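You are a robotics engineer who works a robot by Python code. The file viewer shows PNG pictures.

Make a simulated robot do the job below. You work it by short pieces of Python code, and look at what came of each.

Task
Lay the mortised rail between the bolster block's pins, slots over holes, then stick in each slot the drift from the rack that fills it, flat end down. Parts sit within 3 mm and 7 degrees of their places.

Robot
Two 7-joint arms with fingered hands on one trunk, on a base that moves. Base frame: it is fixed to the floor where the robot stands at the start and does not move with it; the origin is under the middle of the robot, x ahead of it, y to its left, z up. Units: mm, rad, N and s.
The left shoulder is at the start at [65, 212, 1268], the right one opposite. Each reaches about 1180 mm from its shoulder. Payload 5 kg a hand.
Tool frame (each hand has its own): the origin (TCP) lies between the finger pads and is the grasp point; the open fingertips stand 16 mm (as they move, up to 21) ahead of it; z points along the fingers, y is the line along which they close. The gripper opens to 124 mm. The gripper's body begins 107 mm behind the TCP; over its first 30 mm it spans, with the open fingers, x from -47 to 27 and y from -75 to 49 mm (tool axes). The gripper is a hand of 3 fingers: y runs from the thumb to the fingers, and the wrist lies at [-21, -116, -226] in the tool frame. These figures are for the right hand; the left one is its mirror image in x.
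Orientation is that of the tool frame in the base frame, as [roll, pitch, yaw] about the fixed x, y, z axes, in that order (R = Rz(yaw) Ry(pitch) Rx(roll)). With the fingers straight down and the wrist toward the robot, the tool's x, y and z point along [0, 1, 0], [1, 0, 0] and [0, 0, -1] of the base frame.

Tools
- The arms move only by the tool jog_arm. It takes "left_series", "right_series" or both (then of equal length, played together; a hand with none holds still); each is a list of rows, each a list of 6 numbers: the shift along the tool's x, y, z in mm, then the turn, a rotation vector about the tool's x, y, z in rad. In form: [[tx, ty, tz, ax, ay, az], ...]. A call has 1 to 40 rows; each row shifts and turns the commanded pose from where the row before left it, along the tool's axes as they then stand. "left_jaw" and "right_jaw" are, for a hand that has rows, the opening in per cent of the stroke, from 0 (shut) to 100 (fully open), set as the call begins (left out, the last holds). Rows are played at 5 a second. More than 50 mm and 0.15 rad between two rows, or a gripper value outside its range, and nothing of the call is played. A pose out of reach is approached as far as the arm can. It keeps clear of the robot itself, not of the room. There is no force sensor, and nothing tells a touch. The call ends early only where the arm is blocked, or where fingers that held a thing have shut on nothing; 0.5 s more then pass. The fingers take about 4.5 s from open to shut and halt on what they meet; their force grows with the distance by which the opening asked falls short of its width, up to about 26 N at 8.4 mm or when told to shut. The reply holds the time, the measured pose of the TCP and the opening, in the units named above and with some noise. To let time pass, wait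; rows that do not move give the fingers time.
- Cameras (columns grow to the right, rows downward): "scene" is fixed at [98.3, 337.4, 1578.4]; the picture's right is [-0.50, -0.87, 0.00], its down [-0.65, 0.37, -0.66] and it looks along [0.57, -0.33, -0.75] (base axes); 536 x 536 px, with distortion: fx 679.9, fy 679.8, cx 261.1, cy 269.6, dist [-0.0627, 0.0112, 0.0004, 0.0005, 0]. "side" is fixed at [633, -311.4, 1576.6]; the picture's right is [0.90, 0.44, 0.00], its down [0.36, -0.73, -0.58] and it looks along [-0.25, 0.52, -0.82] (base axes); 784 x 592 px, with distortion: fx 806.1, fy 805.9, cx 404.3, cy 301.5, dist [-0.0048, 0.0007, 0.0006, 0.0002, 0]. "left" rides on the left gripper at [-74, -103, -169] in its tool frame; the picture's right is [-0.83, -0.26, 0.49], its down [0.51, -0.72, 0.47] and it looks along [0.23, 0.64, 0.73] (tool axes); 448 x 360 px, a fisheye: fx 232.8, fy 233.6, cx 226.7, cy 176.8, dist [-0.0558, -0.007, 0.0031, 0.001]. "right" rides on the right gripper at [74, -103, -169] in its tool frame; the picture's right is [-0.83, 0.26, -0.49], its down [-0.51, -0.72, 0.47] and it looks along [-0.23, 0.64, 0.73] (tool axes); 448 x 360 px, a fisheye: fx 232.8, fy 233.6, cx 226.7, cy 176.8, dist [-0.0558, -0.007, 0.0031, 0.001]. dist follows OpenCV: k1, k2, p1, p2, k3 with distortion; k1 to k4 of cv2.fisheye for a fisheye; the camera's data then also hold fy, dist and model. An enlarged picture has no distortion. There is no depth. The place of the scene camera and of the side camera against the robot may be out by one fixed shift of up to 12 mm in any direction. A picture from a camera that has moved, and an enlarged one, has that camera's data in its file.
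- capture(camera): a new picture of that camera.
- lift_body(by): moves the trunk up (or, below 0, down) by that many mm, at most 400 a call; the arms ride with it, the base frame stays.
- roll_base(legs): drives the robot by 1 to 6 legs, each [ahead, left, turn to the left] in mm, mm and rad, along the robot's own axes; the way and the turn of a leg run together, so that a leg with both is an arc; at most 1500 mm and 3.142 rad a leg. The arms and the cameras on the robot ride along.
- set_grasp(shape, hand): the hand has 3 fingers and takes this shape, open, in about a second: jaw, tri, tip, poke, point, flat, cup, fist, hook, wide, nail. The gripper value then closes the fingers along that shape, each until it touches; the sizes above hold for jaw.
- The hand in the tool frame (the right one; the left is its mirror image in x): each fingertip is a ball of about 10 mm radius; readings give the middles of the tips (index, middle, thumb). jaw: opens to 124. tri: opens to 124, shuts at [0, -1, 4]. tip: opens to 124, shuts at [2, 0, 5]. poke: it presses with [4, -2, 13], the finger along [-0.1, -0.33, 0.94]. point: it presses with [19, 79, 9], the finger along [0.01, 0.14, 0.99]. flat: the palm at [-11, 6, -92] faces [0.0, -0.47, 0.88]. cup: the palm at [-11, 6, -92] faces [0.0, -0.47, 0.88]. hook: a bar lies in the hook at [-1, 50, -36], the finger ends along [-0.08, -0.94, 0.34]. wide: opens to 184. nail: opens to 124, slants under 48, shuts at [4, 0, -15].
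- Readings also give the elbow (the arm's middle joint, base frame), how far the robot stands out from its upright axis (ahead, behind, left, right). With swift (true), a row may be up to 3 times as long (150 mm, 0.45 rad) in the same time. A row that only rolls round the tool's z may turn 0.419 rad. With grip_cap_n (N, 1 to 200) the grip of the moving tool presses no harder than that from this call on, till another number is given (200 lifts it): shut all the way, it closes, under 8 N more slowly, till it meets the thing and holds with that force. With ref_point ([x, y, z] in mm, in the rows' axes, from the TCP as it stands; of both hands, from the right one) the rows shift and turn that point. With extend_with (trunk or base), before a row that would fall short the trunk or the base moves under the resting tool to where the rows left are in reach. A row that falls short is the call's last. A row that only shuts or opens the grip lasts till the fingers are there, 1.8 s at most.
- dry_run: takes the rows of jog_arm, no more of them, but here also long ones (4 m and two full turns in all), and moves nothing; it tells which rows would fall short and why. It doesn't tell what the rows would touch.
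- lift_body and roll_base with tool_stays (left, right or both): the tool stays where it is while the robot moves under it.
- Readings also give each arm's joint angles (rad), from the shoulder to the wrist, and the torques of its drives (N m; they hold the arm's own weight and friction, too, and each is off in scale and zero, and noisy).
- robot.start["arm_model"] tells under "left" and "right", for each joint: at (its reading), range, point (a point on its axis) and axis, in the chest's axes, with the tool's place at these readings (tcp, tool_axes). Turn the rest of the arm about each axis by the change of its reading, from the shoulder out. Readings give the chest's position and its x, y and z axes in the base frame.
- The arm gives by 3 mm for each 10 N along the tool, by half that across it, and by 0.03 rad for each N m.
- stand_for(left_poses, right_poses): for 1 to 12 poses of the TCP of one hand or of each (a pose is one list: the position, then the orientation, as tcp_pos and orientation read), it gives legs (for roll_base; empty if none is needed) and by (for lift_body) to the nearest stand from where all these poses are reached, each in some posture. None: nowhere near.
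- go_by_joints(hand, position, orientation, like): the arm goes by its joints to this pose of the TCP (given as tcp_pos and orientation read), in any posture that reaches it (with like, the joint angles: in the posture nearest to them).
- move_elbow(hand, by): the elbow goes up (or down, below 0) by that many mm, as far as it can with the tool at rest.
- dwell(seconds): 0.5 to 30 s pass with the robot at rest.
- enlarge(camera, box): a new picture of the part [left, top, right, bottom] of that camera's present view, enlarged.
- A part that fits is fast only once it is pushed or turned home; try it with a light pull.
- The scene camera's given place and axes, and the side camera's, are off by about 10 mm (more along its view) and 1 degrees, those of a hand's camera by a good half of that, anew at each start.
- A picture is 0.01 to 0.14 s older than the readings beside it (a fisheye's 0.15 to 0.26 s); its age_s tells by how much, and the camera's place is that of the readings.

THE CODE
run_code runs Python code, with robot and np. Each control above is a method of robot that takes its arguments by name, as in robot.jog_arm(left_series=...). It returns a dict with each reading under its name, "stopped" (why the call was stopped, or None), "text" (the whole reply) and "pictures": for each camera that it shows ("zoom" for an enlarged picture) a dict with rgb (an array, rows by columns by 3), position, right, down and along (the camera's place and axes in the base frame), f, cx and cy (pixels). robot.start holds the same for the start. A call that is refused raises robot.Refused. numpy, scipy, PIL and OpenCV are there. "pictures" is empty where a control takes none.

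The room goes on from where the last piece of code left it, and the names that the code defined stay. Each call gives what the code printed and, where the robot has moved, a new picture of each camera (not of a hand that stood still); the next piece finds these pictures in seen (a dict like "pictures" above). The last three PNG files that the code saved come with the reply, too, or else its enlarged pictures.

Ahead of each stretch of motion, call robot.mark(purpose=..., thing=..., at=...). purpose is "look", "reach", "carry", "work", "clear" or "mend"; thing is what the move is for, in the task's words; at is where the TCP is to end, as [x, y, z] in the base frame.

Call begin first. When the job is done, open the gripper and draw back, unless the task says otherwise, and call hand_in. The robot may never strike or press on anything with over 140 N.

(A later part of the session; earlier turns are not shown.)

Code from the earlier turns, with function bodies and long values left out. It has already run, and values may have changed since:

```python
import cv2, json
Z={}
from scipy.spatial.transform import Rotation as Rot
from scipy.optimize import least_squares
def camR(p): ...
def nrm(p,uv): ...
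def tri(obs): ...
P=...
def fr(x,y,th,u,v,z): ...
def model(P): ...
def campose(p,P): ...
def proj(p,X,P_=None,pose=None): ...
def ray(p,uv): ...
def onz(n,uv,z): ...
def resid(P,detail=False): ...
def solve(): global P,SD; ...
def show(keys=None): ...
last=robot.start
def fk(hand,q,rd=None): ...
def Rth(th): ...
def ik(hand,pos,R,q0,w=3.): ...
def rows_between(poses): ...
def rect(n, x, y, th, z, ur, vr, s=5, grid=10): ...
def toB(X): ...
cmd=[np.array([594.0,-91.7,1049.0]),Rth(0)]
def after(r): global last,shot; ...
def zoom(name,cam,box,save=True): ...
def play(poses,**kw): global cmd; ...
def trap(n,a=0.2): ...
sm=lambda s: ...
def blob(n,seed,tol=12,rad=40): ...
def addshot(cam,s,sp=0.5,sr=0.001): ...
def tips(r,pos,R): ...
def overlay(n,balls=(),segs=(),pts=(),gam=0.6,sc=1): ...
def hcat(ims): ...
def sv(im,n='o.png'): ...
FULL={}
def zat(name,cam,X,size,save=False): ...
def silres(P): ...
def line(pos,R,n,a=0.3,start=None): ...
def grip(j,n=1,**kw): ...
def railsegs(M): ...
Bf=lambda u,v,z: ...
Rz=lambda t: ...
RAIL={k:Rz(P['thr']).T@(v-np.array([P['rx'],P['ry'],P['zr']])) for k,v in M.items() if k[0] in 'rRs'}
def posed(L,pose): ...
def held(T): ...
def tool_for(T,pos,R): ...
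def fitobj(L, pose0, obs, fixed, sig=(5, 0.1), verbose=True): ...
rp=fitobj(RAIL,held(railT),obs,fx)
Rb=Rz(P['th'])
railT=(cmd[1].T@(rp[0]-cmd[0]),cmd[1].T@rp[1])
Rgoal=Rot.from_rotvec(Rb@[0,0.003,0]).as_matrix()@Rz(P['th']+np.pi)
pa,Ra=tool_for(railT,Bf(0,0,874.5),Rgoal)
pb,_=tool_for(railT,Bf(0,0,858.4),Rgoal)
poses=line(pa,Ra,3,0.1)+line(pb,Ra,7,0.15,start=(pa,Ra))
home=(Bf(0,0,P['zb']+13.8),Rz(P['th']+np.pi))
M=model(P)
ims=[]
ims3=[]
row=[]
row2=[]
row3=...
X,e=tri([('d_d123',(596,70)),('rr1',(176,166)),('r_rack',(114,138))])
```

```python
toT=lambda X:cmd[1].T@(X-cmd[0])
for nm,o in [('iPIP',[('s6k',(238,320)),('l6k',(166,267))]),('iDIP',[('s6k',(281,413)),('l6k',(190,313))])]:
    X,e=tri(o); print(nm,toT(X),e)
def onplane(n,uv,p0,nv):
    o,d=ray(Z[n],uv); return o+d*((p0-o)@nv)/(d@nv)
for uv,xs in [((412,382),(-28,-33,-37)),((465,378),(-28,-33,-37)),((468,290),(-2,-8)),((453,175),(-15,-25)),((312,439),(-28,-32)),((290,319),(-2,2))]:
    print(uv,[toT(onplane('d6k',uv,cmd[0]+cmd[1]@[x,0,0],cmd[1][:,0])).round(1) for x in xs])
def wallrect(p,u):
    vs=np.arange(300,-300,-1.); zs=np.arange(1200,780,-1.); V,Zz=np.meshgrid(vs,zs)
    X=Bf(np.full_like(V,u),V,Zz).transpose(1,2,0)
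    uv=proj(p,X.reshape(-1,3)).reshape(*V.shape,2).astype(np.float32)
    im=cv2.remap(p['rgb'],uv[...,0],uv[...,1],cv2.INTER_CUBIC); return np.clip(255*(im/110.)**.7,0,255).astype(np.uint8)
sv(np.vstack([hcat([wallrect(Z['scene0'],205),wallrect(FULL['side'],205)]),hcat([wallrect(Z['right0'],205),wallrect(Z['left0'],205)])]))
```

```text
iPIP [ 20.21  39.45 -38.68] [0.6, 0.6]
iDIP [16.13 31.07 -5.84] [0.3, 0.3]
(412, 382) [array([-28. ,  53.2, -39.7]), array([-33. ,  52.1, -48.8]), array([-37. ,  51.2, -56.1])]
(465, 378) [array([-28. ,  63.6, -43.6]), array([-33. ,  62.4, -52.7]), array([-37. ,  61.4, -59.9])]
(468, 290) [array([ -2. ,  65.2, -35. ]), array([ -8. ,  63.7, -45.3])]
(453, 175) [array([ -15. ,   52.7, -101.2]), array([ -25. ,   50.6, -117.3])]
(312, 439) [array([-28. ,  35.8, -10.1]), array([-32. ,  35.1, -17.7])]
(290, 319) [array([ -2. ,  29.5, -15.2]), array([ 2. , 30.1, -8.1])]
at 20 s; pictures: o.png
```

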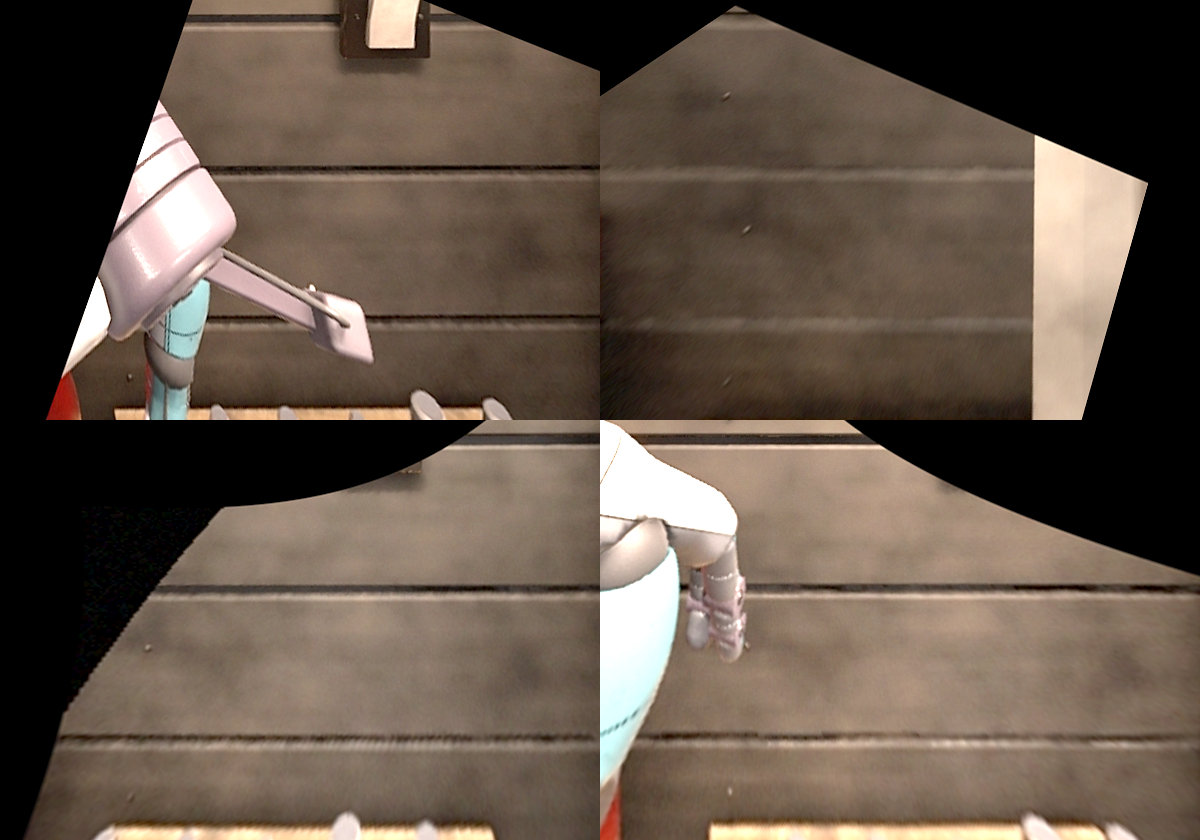

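```python
DT={}
for i in '135':
    o=[(n,blob(n,proj(Z[n],M['d'+i]),6)) for n in('dd'+i,'ss'+i)]
    X,e=tri([(n,b[0]) for n,b in o]); DT[i]=X
    dist=np.linalg.norm(X-campose(Z['dd'+i],P)[0])
    print(i,toB(X),e,o)
def smooth_path(wps,radii,n,R1,a=0.3,rot=(0.15,0.8)):
    # polyline with rounded corners, eased speed
    wps=[np.array(w,float) for w in wps]; pts=[wps[0]]
    for k in range(1,len(wps)-1):
        A,B,C=wps[k-1:k+2]; ra,rb=radii[k-1]
        a_=B+(A-B)/np.linalg.norm(A-B)*ra; c_=B+(C-B)/np.linalg.norm(C-B)*rb
        pts+=[(1-t)**2*a_+2*t*(1-t)*B+t*t*c_ for t in np.linspace(0,1,20)]
    pts=np.array(pts+[wps[-1]]); L=np.r_[0,np.cumsum(np.linalg.norm(np.diff(pts,axis=0),axis=1))]
    rv=Rot.from_matrix(cmd[1].T@R1).as_rotvec()
    return [(np.array([np.interp(s*L[-1],L,pts[:,j]) for j in range(3)]),cmd[1]@Rot.from_rotvec(rv*sm((s-rot[0])/(rot[1]-rot[0]))).as_matrix()) for s in trap(n,a)]
Rg=Rth(P['th'])
def grasp_pos(i,yc,depth=14): return DT[i]-Rg@[-4,yc,0]-[0,0,depth]
g=grasp_pos('3',2.0)
up=lambda p,z:np.array([p[0],p[1],z])
poses=smooth_path([cmd[0],up(cmd[0],926),up(g,926),g],[(45,70),(16,16)],20,Rg)
print(np.array([toB(p) for p,_ in poses]))
robot.mark(purpose='clear',thing='mortised rail',at=cmd[0].tolist())
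r=grip(27)
if r['right_finger_gap']>30:
    robot.mark(purpose='reach',thing='small drift',at=g.tolist())
    r=play(poses)
def look(tag,X,ss=100,ls=74,rs=100,ds=160):
    zat('s'+tag,'scene',X,ss); zat('l'+tag,'left',X,ls); zat('r'+tag,'right',X,rs); zat('d'+tag,'side',X,ds)
def ballsnow(): return [(c,rad) for c,rad in zip(tips(last,cmd[0],cmd[1]),(9.3,9.3,11))]
look('8',cmd[0])
sv(hcat([overlay(n+'8',ballsnow()) for n in'slr']),'o1.png'); sv(overlay('d8',ballsnow()),'o2.png')
```

```text
1 [130.13 119.63 895.16] [0.1, 0.1] [('dd1', ((435.0, 181.7), 2578)), ('ss1', ((237.2, 174.8), 2141))]
3 [130.42  -0.29 891.97] [0.0, 0.0] [('dd3', ((432.3, 204.9), 1916)), ('ss3', ((250.5, 178.5), 1008))]
5 [ 130.19 -119.82  897.98] [0.4, 0.4] [('dd5', ((449.8, 206.3), 7356)), ('ss5', ((258.0, 157.3), 2432))]
[[ -0.02  -7.98 862.86]
 [ -0.02  -7.98 866.69]
 [ -0.02  -7.98 873.08]
 [  0.02  -7.98 882.02]
 [  1.55  -7.84 893.38]
 [  7.69  -7.28 905.89]
 [ 19.18  -6.23 915.83]
 [ 33.24  -4.95 921.68]
 [ 48.19  -3.59 924.7 ]
 [ 63.4   -2.21 925.89]
 [ 78.67  -0.82 926.  ]
 [ 93.93   0.57 926.  ]
 [109.19   1.96 926.  ]
 [123.72   3.29 922.64]
 [128.42   3.71 909.9 ]
 [128.42   3.71 898.4 ]
 [128.42   3.71 889.46]
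 [128.42   3.71 883.08]
 [128.42   3.71 879.25]
 [128.42   3.71 877.97]]
shot 7 t 21.6 stopped None cmd [526.58  95.05 861.58] meas-cmd [ 1.52 -0.65  0.92] rot err mrad [-0.35 -0.73 -0.43]
 gap 35.0 [[8.9, 26.2, 5.2], [-15.0, 27.8, 4.5], [0.8, -28.2, 3.4]] q [1.37, 0.492, -1.407, 2.225, 0.426, -1.552, 1.243] tq [32.83, -1.25, 16.44, 7.33, -1.48, 0.06, -0.1] elbow [417.9, -406.8, 1016.0] chest [46.6, -0.9, 1277.1] left [514.7, 312.8, 1053.7]
shot 8 t 26.0 stopped None cmd [643.42 149.68 877.97] meas-cmd [-0.02  0.42  0.13] rot err mrad [0.74 0.9  0.7 ]
 gap 34.4 [[8.9, 26.2, 5.2], [-14.7, 25.3, 5.2], [0.8, -28.2, 3.4]] q [1.475, 0.349, -1.36, 1.916, 0.531, -1.452, 1.108] tq [40.29, -3.22, 19.22, 7.2, -1.8, 0.44, -0.02] elbow [469.3, -344.2, 1041.7] chest [46.5, 0.9, 1276.8] left [514.8, 312.9, 1053.8]
at 26 s; pictures: scene, right, side, o1.png, o2.png
```

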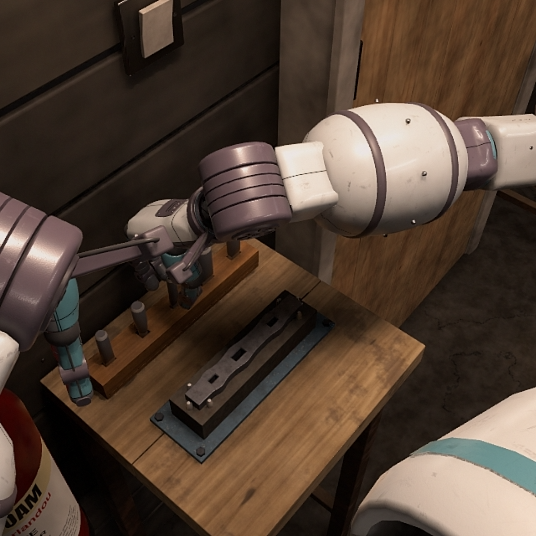

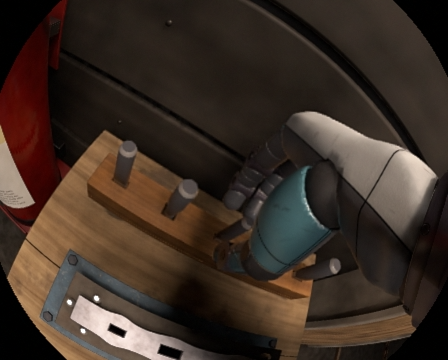

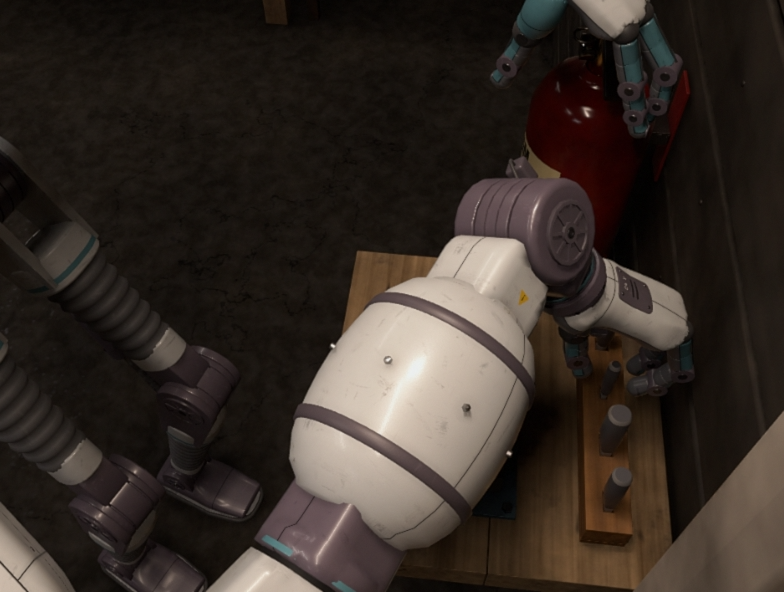

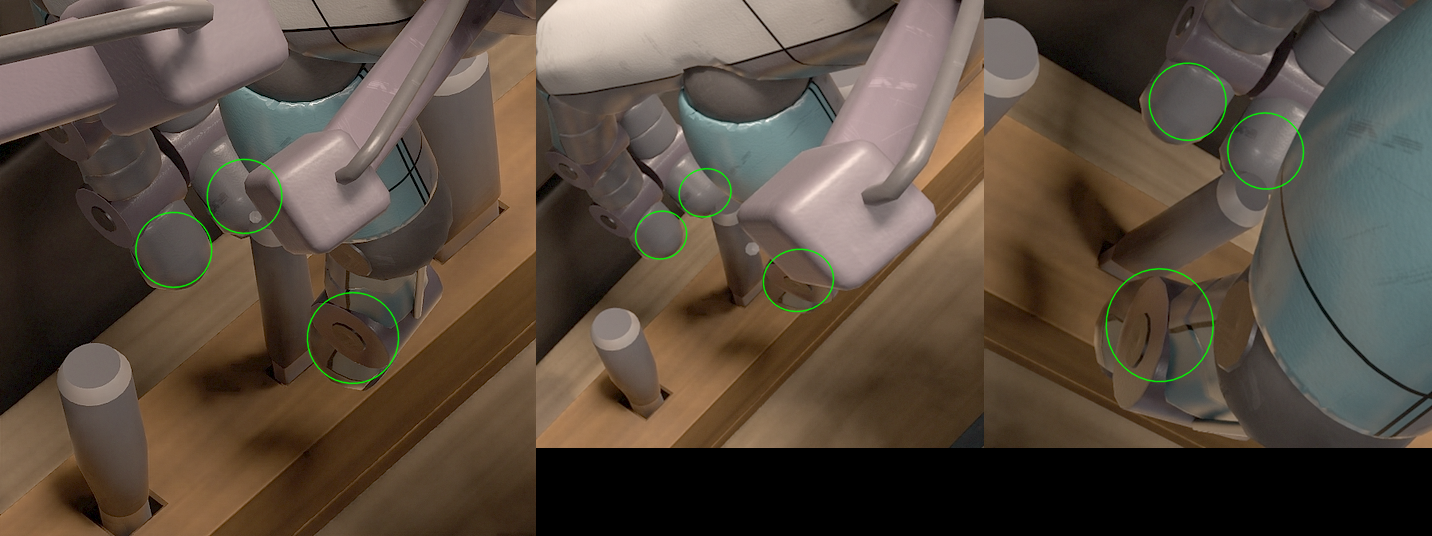

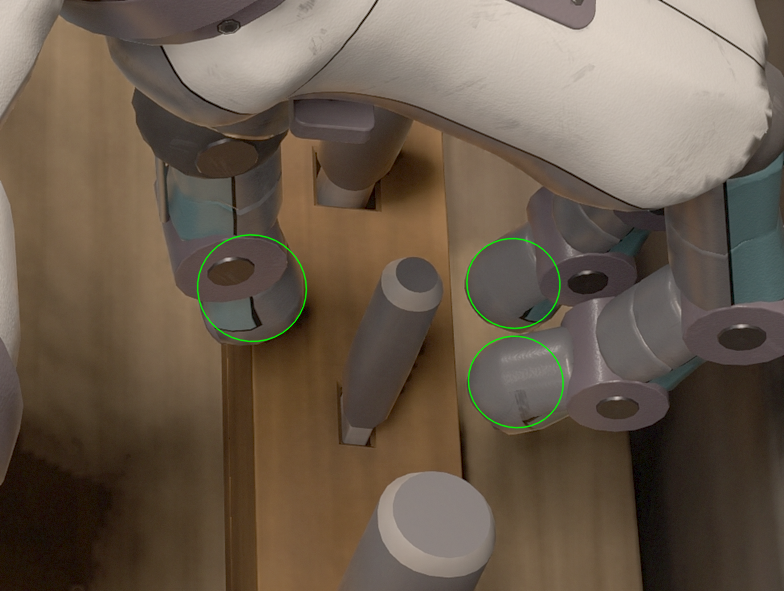

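```python
r=grip(0,grip_cap_n=12)
look('9',cmd[0])
sv(hcat([overlay(n+'9',pts=[DT['3']]) for n in'slr']),'o1.png'); sv(overlay('d9',pts=[DT['3']]),'o2.png')
```

```text
shot 9 t 28.1 stopped None cmd [643.42 149.68 877.97] meas-cmd [-0.12  0.32 -0.07] rot err mrad [0.74 0.9  0.7 ]
 gap 0.3 [[7.8, 1.5, 3.2], [-15.0, 11.6, 4.1], [0.0, -11.2, 3.0]] q [1.475, 0.349, -1.361, 1.916, 0.529, -1.452, 1.108] tq [41.21, -3.54, 19.94, 6.65, -1.68, 0.47, -0.09] elbow [469.3, -344.2, 1041.7] chest [46.5, 0.8, 1276.8] left [514.8, 312.8, 1053.9]
at 28 s; pictures: scene, right, side, o1.png, o2.png
```

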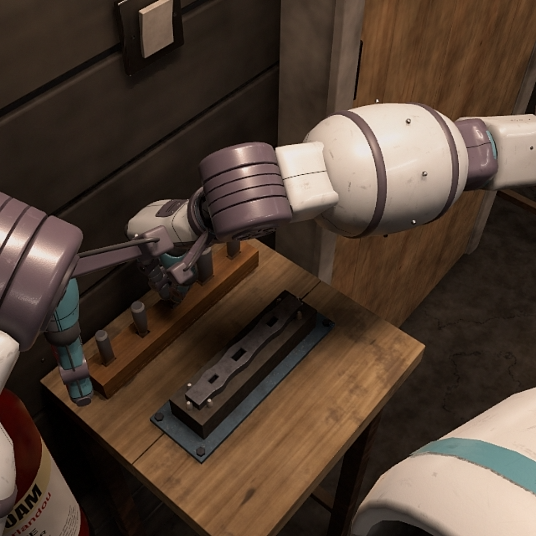

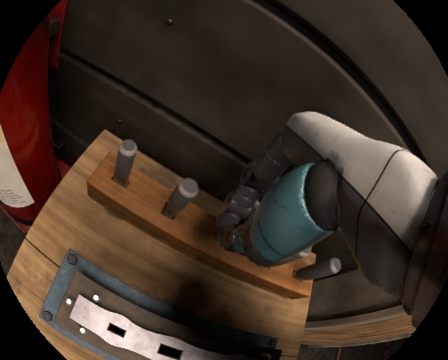

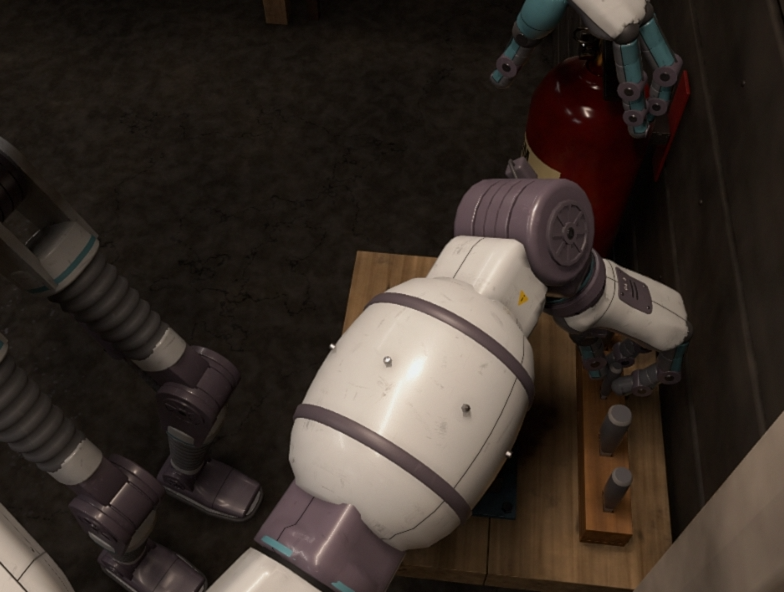

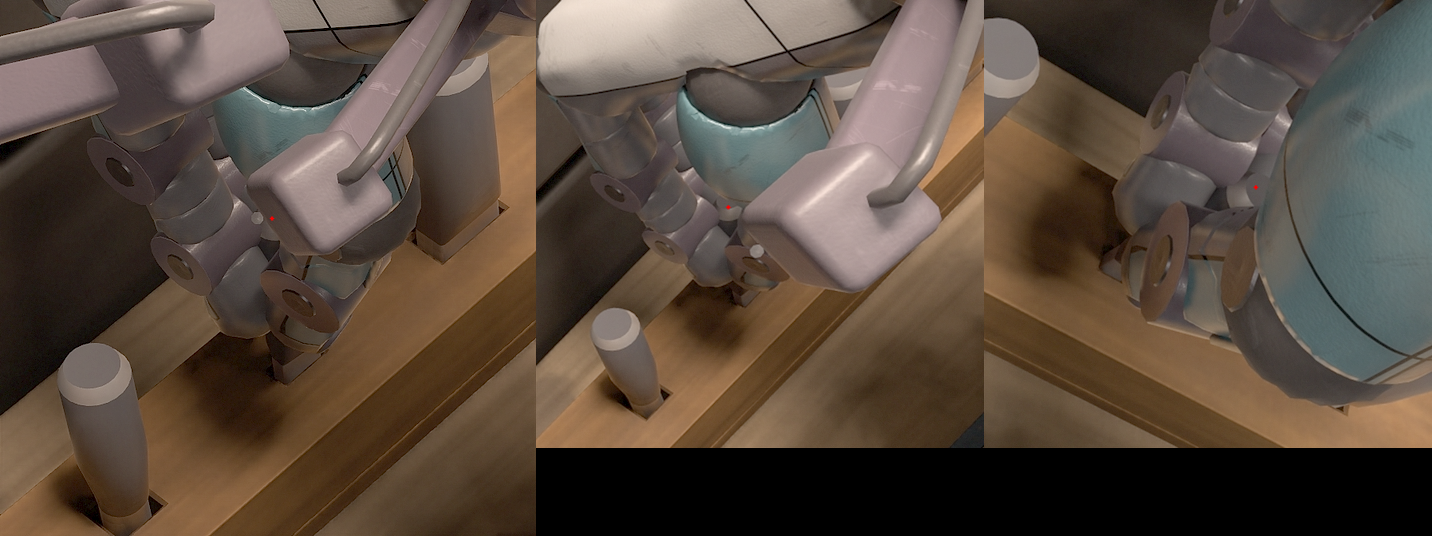

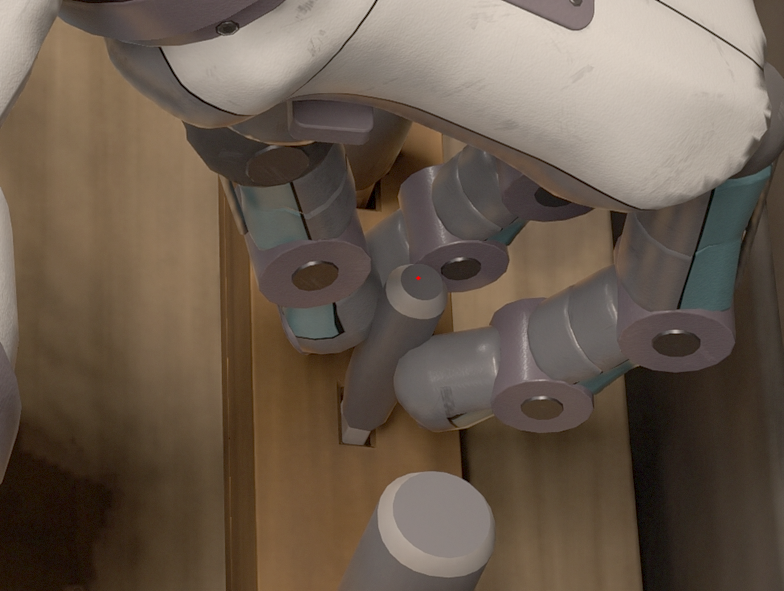

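```python
slot={'3':61.8,'5':15.8,'1':-49.9}
robot.mark(purpose='carry',thing='small drift',at=Bf(-3,slot['3']+5,900).tolist())
r=play(line(cmd[0]+[0,0,18],cmd[1],4,0.3))
look('10',cmd[0]-[0,0,25])
sv(hcat([overlay(n+'10',pts=[DT['3']+[0,0,18]]) for n in'slr']),'o1.png'); sv(overlay('d10',pts=[DT['3']+[0,0,18]]),'o2.png')
```

```text
shot 10 t 29.3 stopped None cmd [643.42 149.68 895.97] meas-cmd [-0.32  0.52 -0.87] rot err mrad [0.74 0.9  0.7 ]
 gap 0.0 [[9.1, 0.1, 3.3], [-15.2, 11.2, 4.9], [0.0, -11.2, 3.0]] q [1.489, 0.347, -1.34, 1.93, 0.552, -1.478, 1.103] tq [40.9, -4.18, 19.99, 6.49, -1.71, 0.43, -0.11] elbow [472.0, -340.6, 1048.2] chest [46.5, 0.8, 1276.9] left [514.8, 312.9, 1053.8]
at 29 s; pictures: scene, right, side, o1.png, o2.png
```

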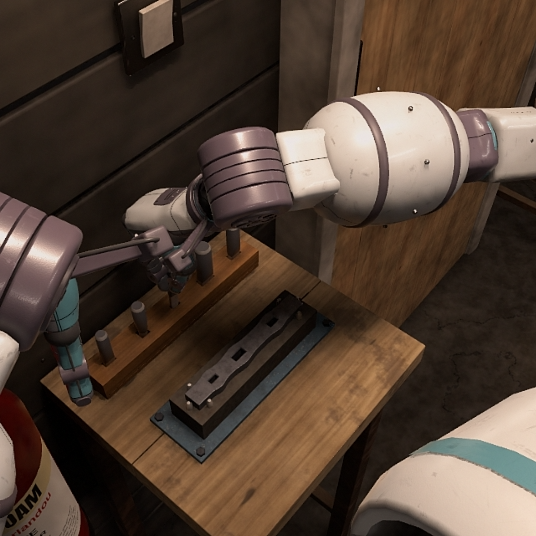

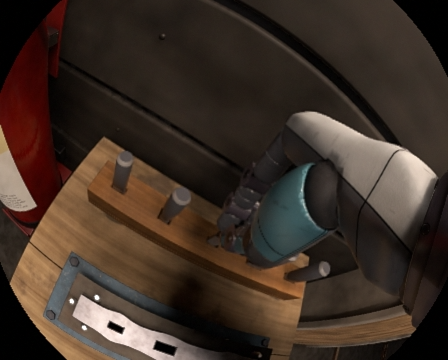

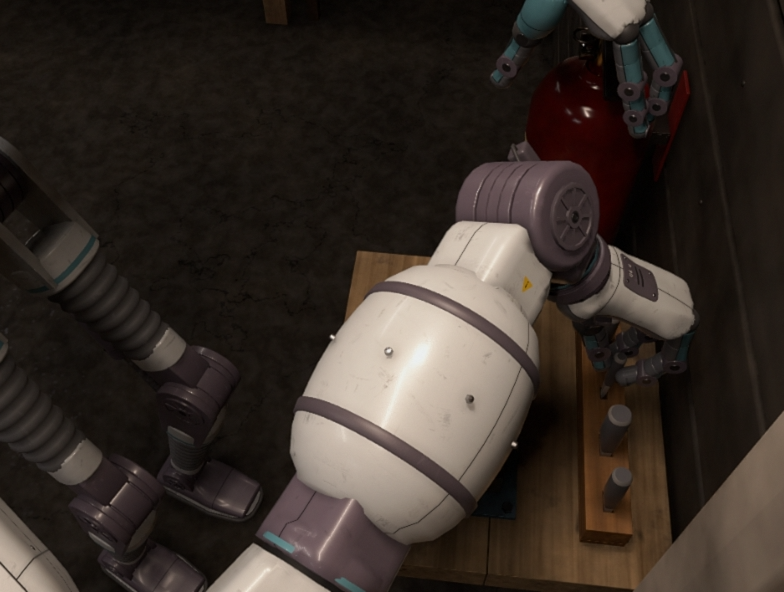

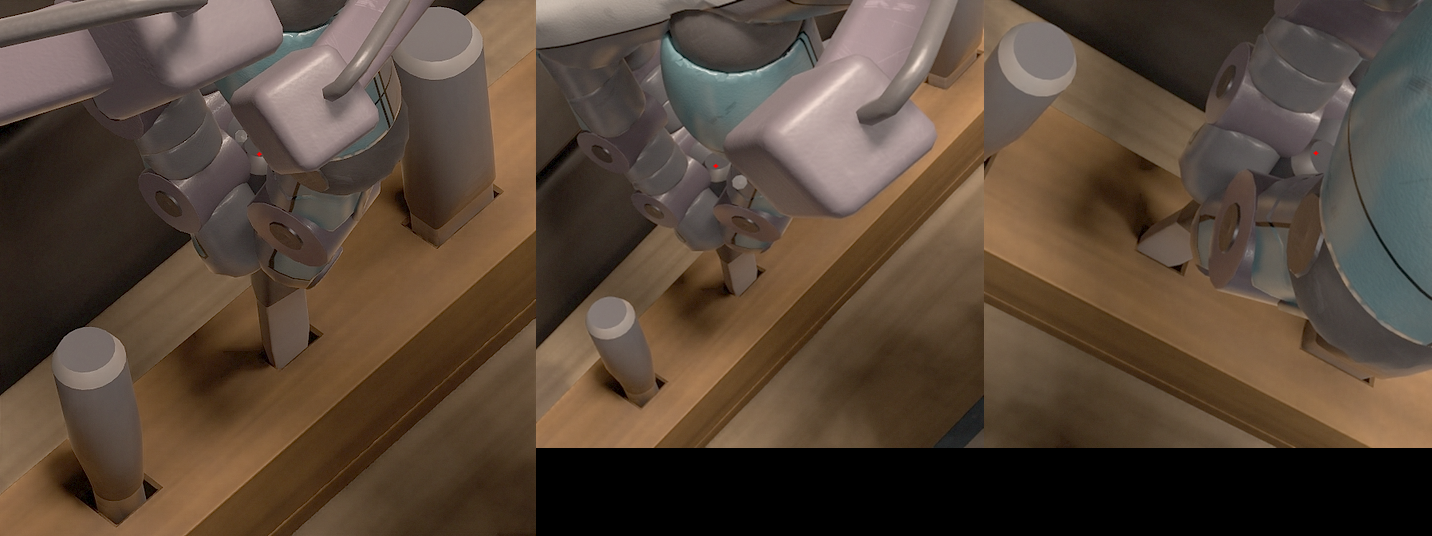

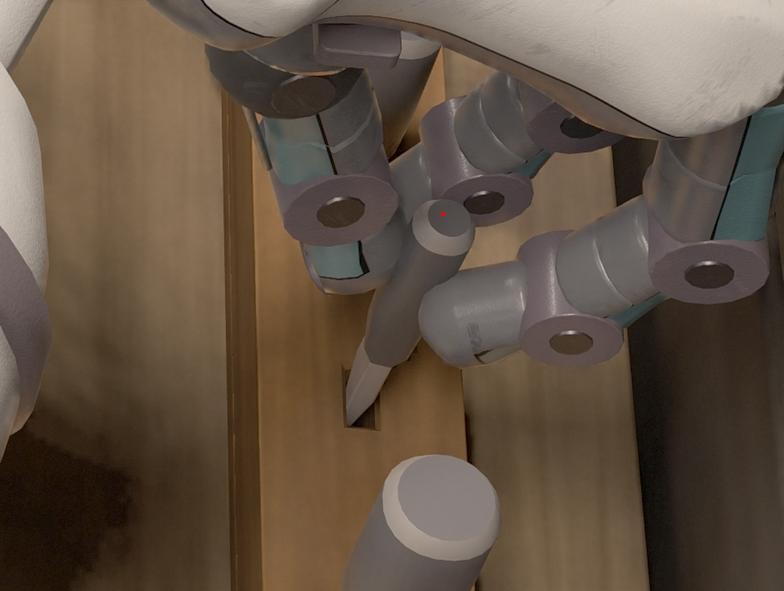

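```python
g=Bf(-1.5,slot['3']+4.8,944)
poses=smooth_path([cmd[0],up(cmd[0],956),up(g,956),g],[(38,60),(30,11)],17,Rg,a=0.35)
r=play(poses)
look('11',cmd[0]-[0,0,45],ss=89,rs=90)
M=model(P); H=posed(RAIL,home)
sv(hcat([overlay(n+'11') for n in'slr']),'o1.png'); sv(overlay('d11'),'o2.png')
```

```text
shot 11 t 33.0 stopped None cmd [499.86 164.7  944.  ] meas-cmd [-0.16 -0.7   0.5 ] rot err mrad [0.74 0.9  0.7 ]
 gap 0.0 [[7.8, -0.5, 2.8], [-15.4, 12.0, 6.2], [-0.9, -9.5, 2.7]] q [1.485, 0.286, -1.377, 2.231, 0.531, -1.773, 1.309] tq [35.57, -5.11, 18.63, 5.7, -1.96, 0.2, -0.17] elbow [475.8, -314.0, 1044.3] chest [46.5, 0.8, 1276.9] left [514.7, 312.8, 1053.8]
at 33 s; pictures: scene, right, side, o1.png, o2.png
```

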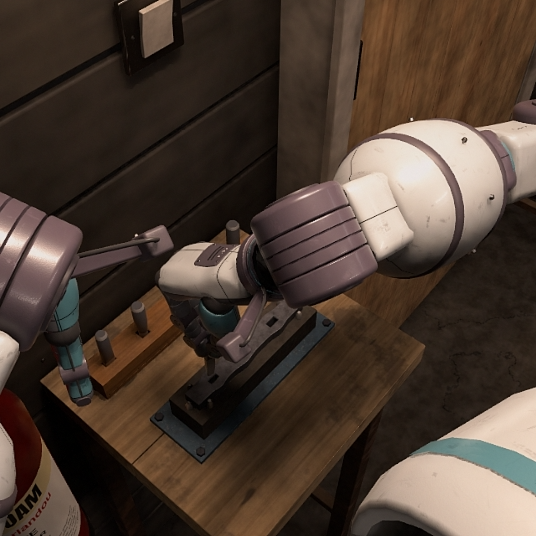

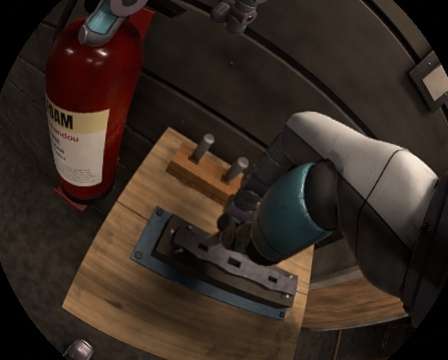

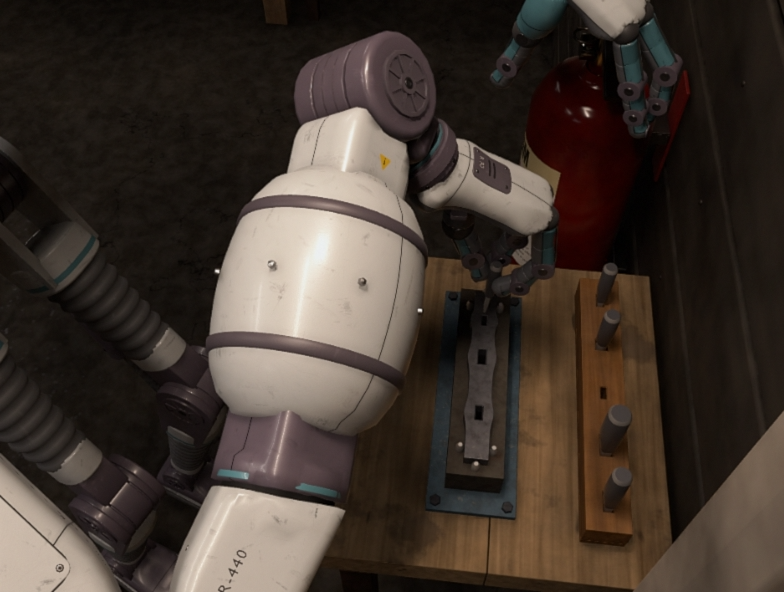

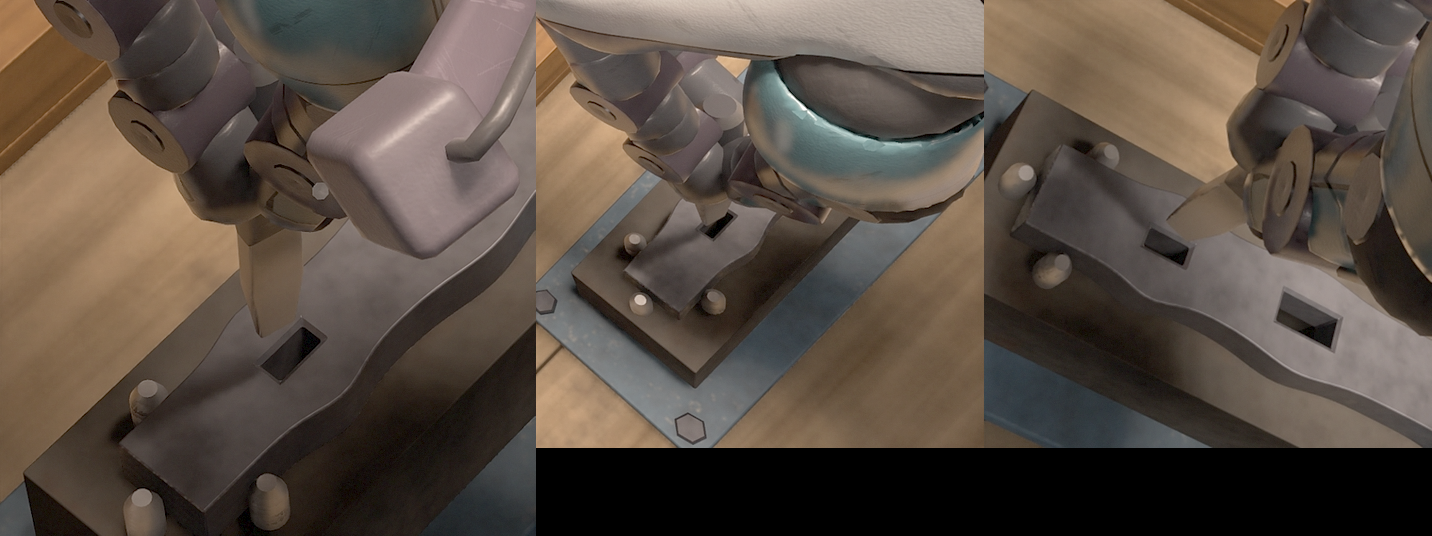

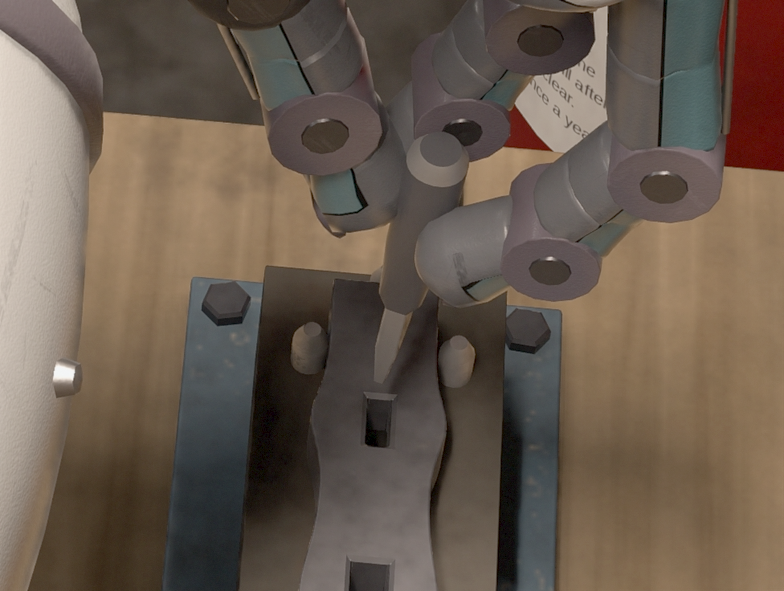

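```python
def crop(n,c,w,h,sc=4,segs=(),pts=()):
    p=Z[n]; x0=int(max(0,c[0]-w//2))//10*10; y0=int(max(0,c[1]-h//2))//10*10
    im=p['rgb'][y0:y0+h,x0:x0+w].astype(float)**.7
    lo,hi=np.percentile(im,[.5,99.5]); im=np.clip((im-lo)/(hi-lo)*255,0,255).astype(np.uint8)
    im=cv2.resize(im,None,fx=sc,fy=sc,interpolation=cv2.INTER_CUBIC)
    T=lambda uv:(((uv-[x0,y0]+.5)*sc-.5)*16).round().astype(np.int32)
    for s in segs: cv2.polylines(im,[T(proj(p,np.array(s)))],False,(0,255,255),1,cv2.LINE_AA,4)
    for x in pts: cv2.circle(im,tuple(int(v) for v in T(proj(p,x))),32,(255,0,0),-1,cv2.LINE_AA,4)
    return im,(n,x0,y0,sc)
def sheet(crops,name='o.png'):
    global SH
    SH=[];x=0
    for im,meta in crops: SH.append((x,x+im.shape[1],meta)); x+=im.shape[1]
    sv(hcat([c[0] for c in crops]),name)
def pk(x,y):
    for a,b,(n,x0,y0,sc) in SH:
        if a<=x<b: return n,((x-a+.5)/sc-.5+x0,(y+.5)/sc-.5+y0)
zat('r11b','right',cmd[0]-[0,0,60],60); zat('d11b','side',cmd[0]-[0,0,35],130)
tipg=Bf(0,61.8,880)
sheet([crop('s11',(280,300),120,190),crop('r11b',proj(Z['r11b'],tipg),190,190,3),crop('d11b',proj(Z['d11b'],tipg)+[0,20],100,220)])
o=[('l11',blob('l11',(184,106),6)[0]),('d11',blob('d11',(440,150),6)[0])]; print(o); X,e=tri(o); print(toB(X),e)
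```

```text
[('l11', (179.9, 101.1)), ('d11', (442.0, 149.2))]
[  4.23  58.7  960.3 ] [0.2, 0.2]
at 33 s; pictures: o.png
```

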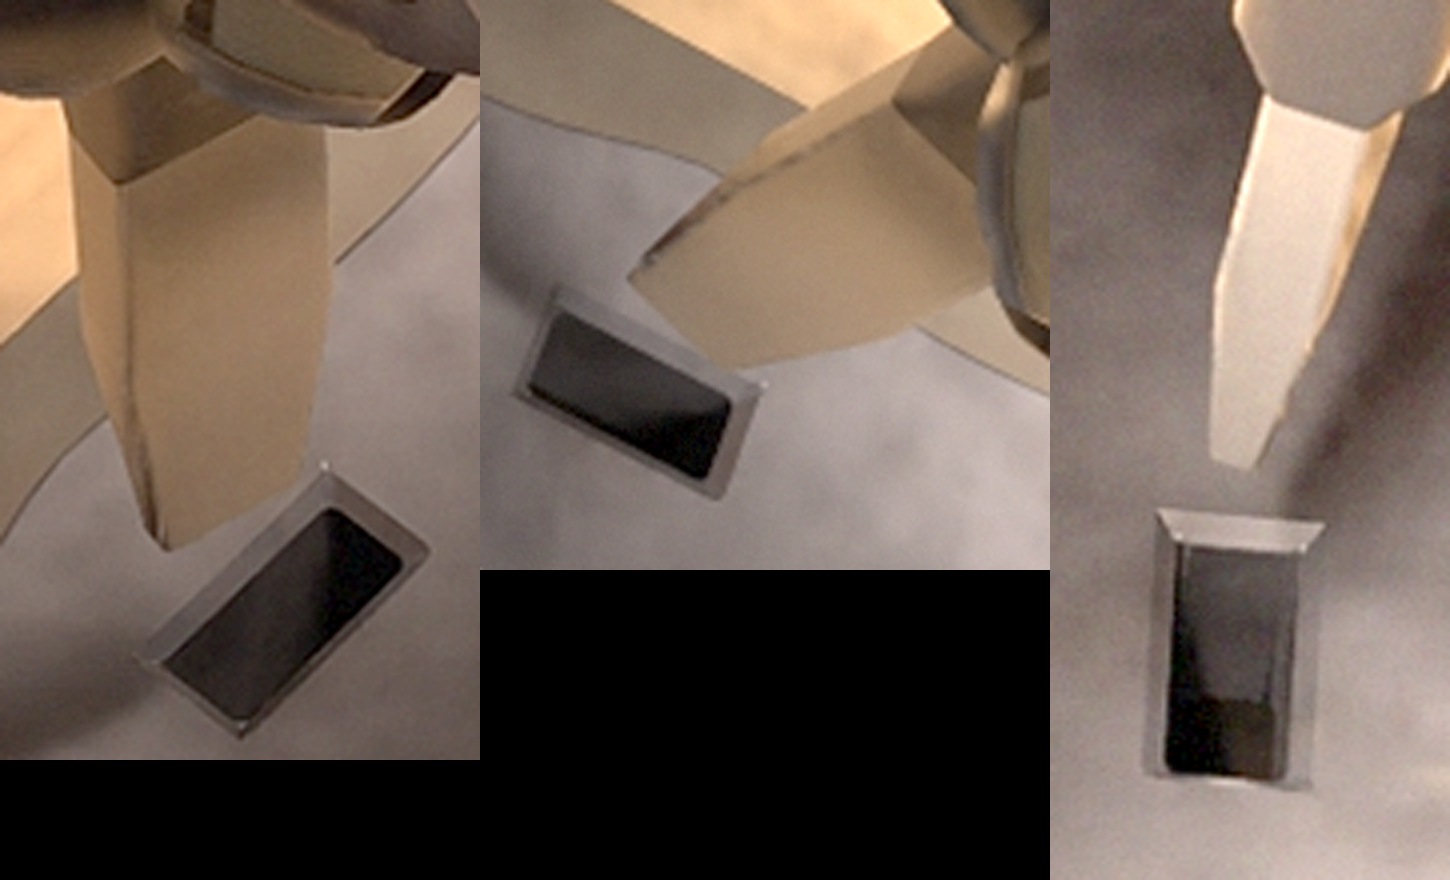

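```python
ZR=P['zb']+13.8
def driftpts(L,tw,tl,hs,sw,sl):
    D={'top':np.array([0,0,L])}
    for S,sv_ in(('L',1),('R',-1)):
        for N,su in(('n',-1),('f',1)):
            D['T'+S+N]=np.array([su*tw,sv_*tl,0]); D['S'+S+N]=np.array([su*sw,sv_*sl,hs])
    return D
def driftsegs(D): return [[D[a+k] for k in('Ln','Lf','Rf','Rn','Ln')] for a in'TS']
def fitdrift(picks,v0,dims0,slotdims,z0=872):
    x0=np.r_[Bf(0,v0,z0),0,0,0,dims0,0,v0,slotdims,np.zeros(6)]
    sg=np.r_[[20]*3,[.5]*3,5,1,1,5,.3,.3,1,1,.3,.3,[.8]*3,[.005]*3]
    def f(x,det=False):
        pose=(x[:3],Rb@Rot.from_rotvec(x[3:6]).as_matrix()); D=posed(driftpts(*x[6:12]),pose)
        for S,sv_ in(('L',1),('R',-1)):
            for N,su in(('n',-1),('f',1)): D[S+N]=Bf(x[12]+su*x[14],x[13]+sv_*x[15],ZR)
        out=[]
        for k,(n,uv) in picks:
            cp=campose(Z[n],P)
            if Z[n]['cam']=='right': cp=(cp[0]+x[16:19],cp[1]@Rot.from_rotvec(x[19:22]).as_matrix())
            out.append(proj(Z[n],D[k],pose=cp)-uv)
        if det: return pose,out
        return np.r_[np.ravel(out),(x-x0)/sg]
    s=least_squares(f,x0,x_scale=sg,loss='soft_l1',f_scale=2); x=s.x
    pose,out=f(x,True)
    print('tip',toB(x[:3]),'rot deg (u,v,z)',np.degrees(x[3:6]),'dims',x[6:12],'slot',x[12:16],'rms',np.sqrt(np.mean(np.square(out))).round(2))
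    print('sd',np.sqrt(np.diag(np.linalg.inv(s.jac.T@s.jac)))[:6]*[1,1,1,57,57,57],[(k,n,e.round(1).tolist()) for (k,(n,_)),e in zip(picks,out) if np.abs(e).max()>1.5])
    return pose,x[6:12],x[12:14]
def PK(*ds): return [(k,pk(*v)) for d in ds for k,v in d.items()]
picks=PK(dict(TLn=(168,551),TLf=(146,528),TRn=(303,476),SLn=(120,184),SLf=(70,133),Lf=(135,657),Ln=(241,741),Rn=(432,548),Rf=(325,463)),
dict(TLn=(628,277),TRn=(730,372),SLn=(893,100),Lf=(556,287),Ln=(510,396),Rn=(720,500),Rf=(767,384)),
dict(TRn=(1210,459),TRf=(1256,471),SRn=(1263,96),SRf=(1368,130),Ln=(1155,508),Lf=(1327,522),Rf=(1312,793),Rn=(1141,778)))+[('top',a) for a in o]
dp,dims,sc_=fitdrift(picks,61.8,[87,1,4.5,33,2.5,6],[3.7,7.2])
```

```text
tip [ -0.84  65.17 874.47] rot deg (u,v,z) [  3.71   3.72 -13.37] dims [86.01  1.02  4.02 32.    2.24  5.72] slot [-0.24 61.45  3.75  7.24] rms 0.9
sd [0.11 0.08 0.19 0.17 0.14 0.99] [('SLf', 's11', [-0.4, -2.3]), ('Rf', 's11', [0.3, 2.0]), ('Lf', 'r11b', [0.0, -2.0]), ('Rf', 'r11b', [-1.8, 0.9]), ('top', 'l11', [0.5, 1.6])]
at 33 s; pictures: none, as the robot has not moved
```

```python
def ins_poses(T,dp,sc,z1,z2,n1,n2):
    goal=Bf(sc[0],sc[1],z1); rv=Rot.from_matrix(Rb@dp[1].T).as_rotvec(); out=[]
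    for k,s in enumerate(trap(n1,.3)):
        p=dp[0]+(goal-dp[0])*np.array([s,s,((k+1)/n1)**1.3]); out.append(tool_for(T,p,Rot.from_rotvec(rv*s).as_matrix()@dp[1]))
    for k in range(n2): out.append(tool_for(T,up(goal,z1+(z2-z1)*(k+1)/n2),Rb))
    return out
dT=(cmd[1].T@(dp[0]-cmd[0]),cmd[1].T@dp[1])
robot.mark(purpose='carry',thing='small drift',at=tool_for(dT,Bf(*sc_,826),Rb)[0].tolist())
r=play(ins_poses(dT,dp,sc_,862.5,845,6,5))
def checkdrift(tag,v):
    look(tag,Bf(0,v,885),ss=89,rs=90,ds=140)
    D=posed(driftpts(*dims),held(dT))
    sv(hcat([overlay(n+tag,segs=driftsegs(D),pts=[D['top']]) for n in'slr']),'o1.png'); sv(overlay('d'+tag,segs=driftsegs(D),pts=[D['top']]),'o2.png')
checkdrift('12',61.5)
```

```text
shot 12 t 35.6 stopped None cmd [495.44 163.12 914.09] meas-cmd [ 0.36 -0.52  0.01] rot err mrad [0.96 3.43 4.09]
 gap 0.0 [[7.7, 0.2, 3.0], [-15.4, 12.0, 6.2], [-1.3, -9.0, 2.2]] q [1.494, 0.346, -1.47, 2.248, 0.464, -1.593, 1.131] tq [35.56, -3.18, 18.4, 6.88, -1.96, 0.32, -0.06] elbow [471.0, -341.0, 1050.7] chest [46.4, 0.8, 1277.3] left [514.8, 312.8, 1053.8]
at 36 s; pictures: scene, right, side, o1.png, o2.png
```

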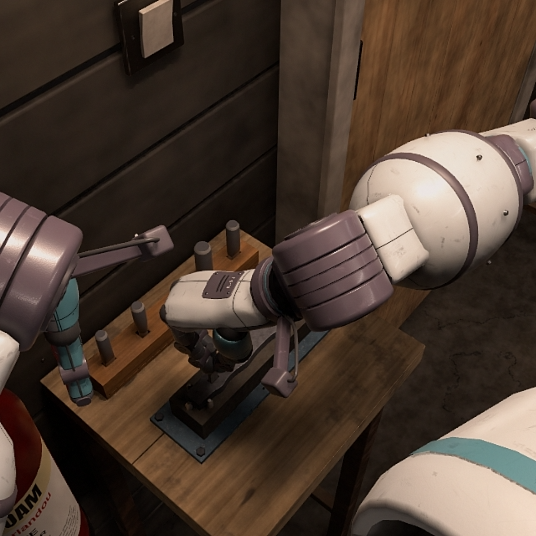

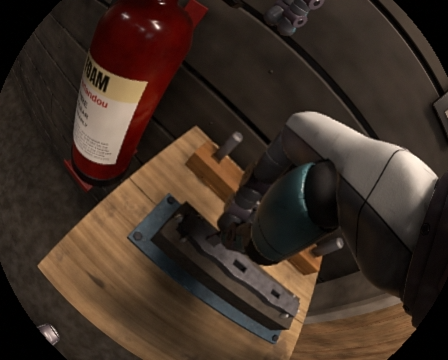

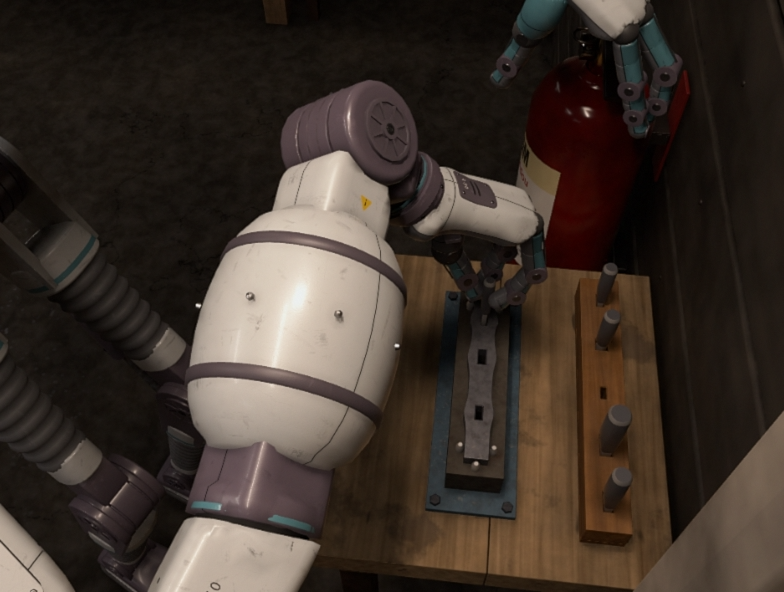

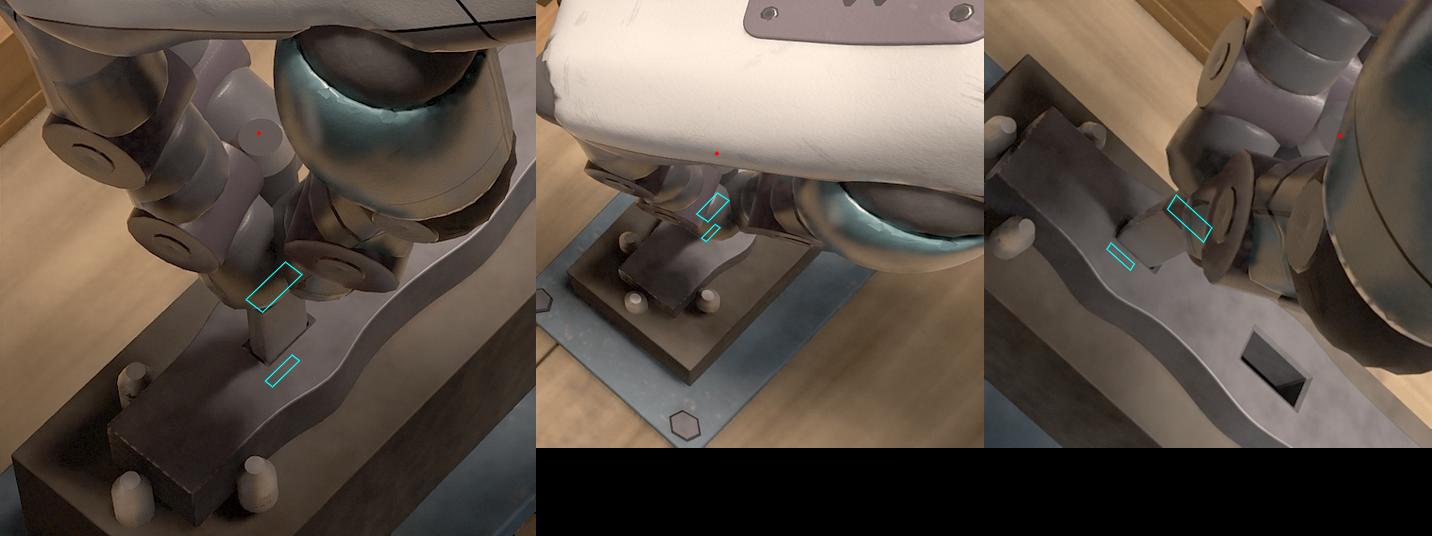

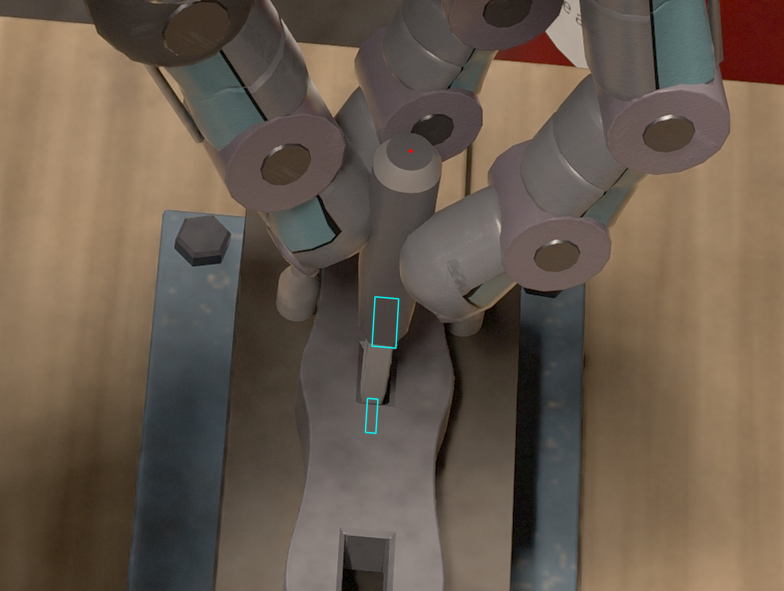

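```python
robot.mark(purpose='work',thing='small drift',at=(cmd[0]-[0,0,21]).tolist())
r=play(line(cmd[0]-[0,0,21],cmd[1],7,0.25))
checkdrift('13',61.5)
def topnow(tag,cams='sd'):
    D=posed(driftpts(*dims),held(dT))
    o=[(c+tag,blob(c+tag,proj(Z[c+tag],D['top']),4)) for c in cams]; X,e=tri([(n,b[0]) for n,b in o]); print('top',toB(X),e,'expected',toB(D['top']),o)
topnow('13')
```

```text
shot 13 t 37.2 stopped None cmd [495.44 163.12 893.09] meas-cmd [ 0.36 -0.92  1.21] rot err mrad [0.39 0.67 4.23]
 gap 0.0 [[9.0, 0.1, 2.5], [-15.0, 12.1, 6.3], [-2.9, -9.5, 3.2]] q [1.477, 0.351, -1.499, 2.232, 0.429, -1.566, 1.138] tq [32.31, -4.05, 16.14, 6.83, -1.08, 0.33, -0.06] elbow [466.3, -342.8, 1041.0] chest [46.3, 0.6, 1277.2] left [514.7, 312.7, 1053.9]
top [ -3.19  67.45 920.24] [1.3, 1.3] expected [ -0.24  61.45 910.01] [('s13', ((257.3, 196.5), 1808)), ('d13', ((396.7, 156.0), 4840))]
at 37 s; pictures: scene, right, side, o1.png, o2.png
```

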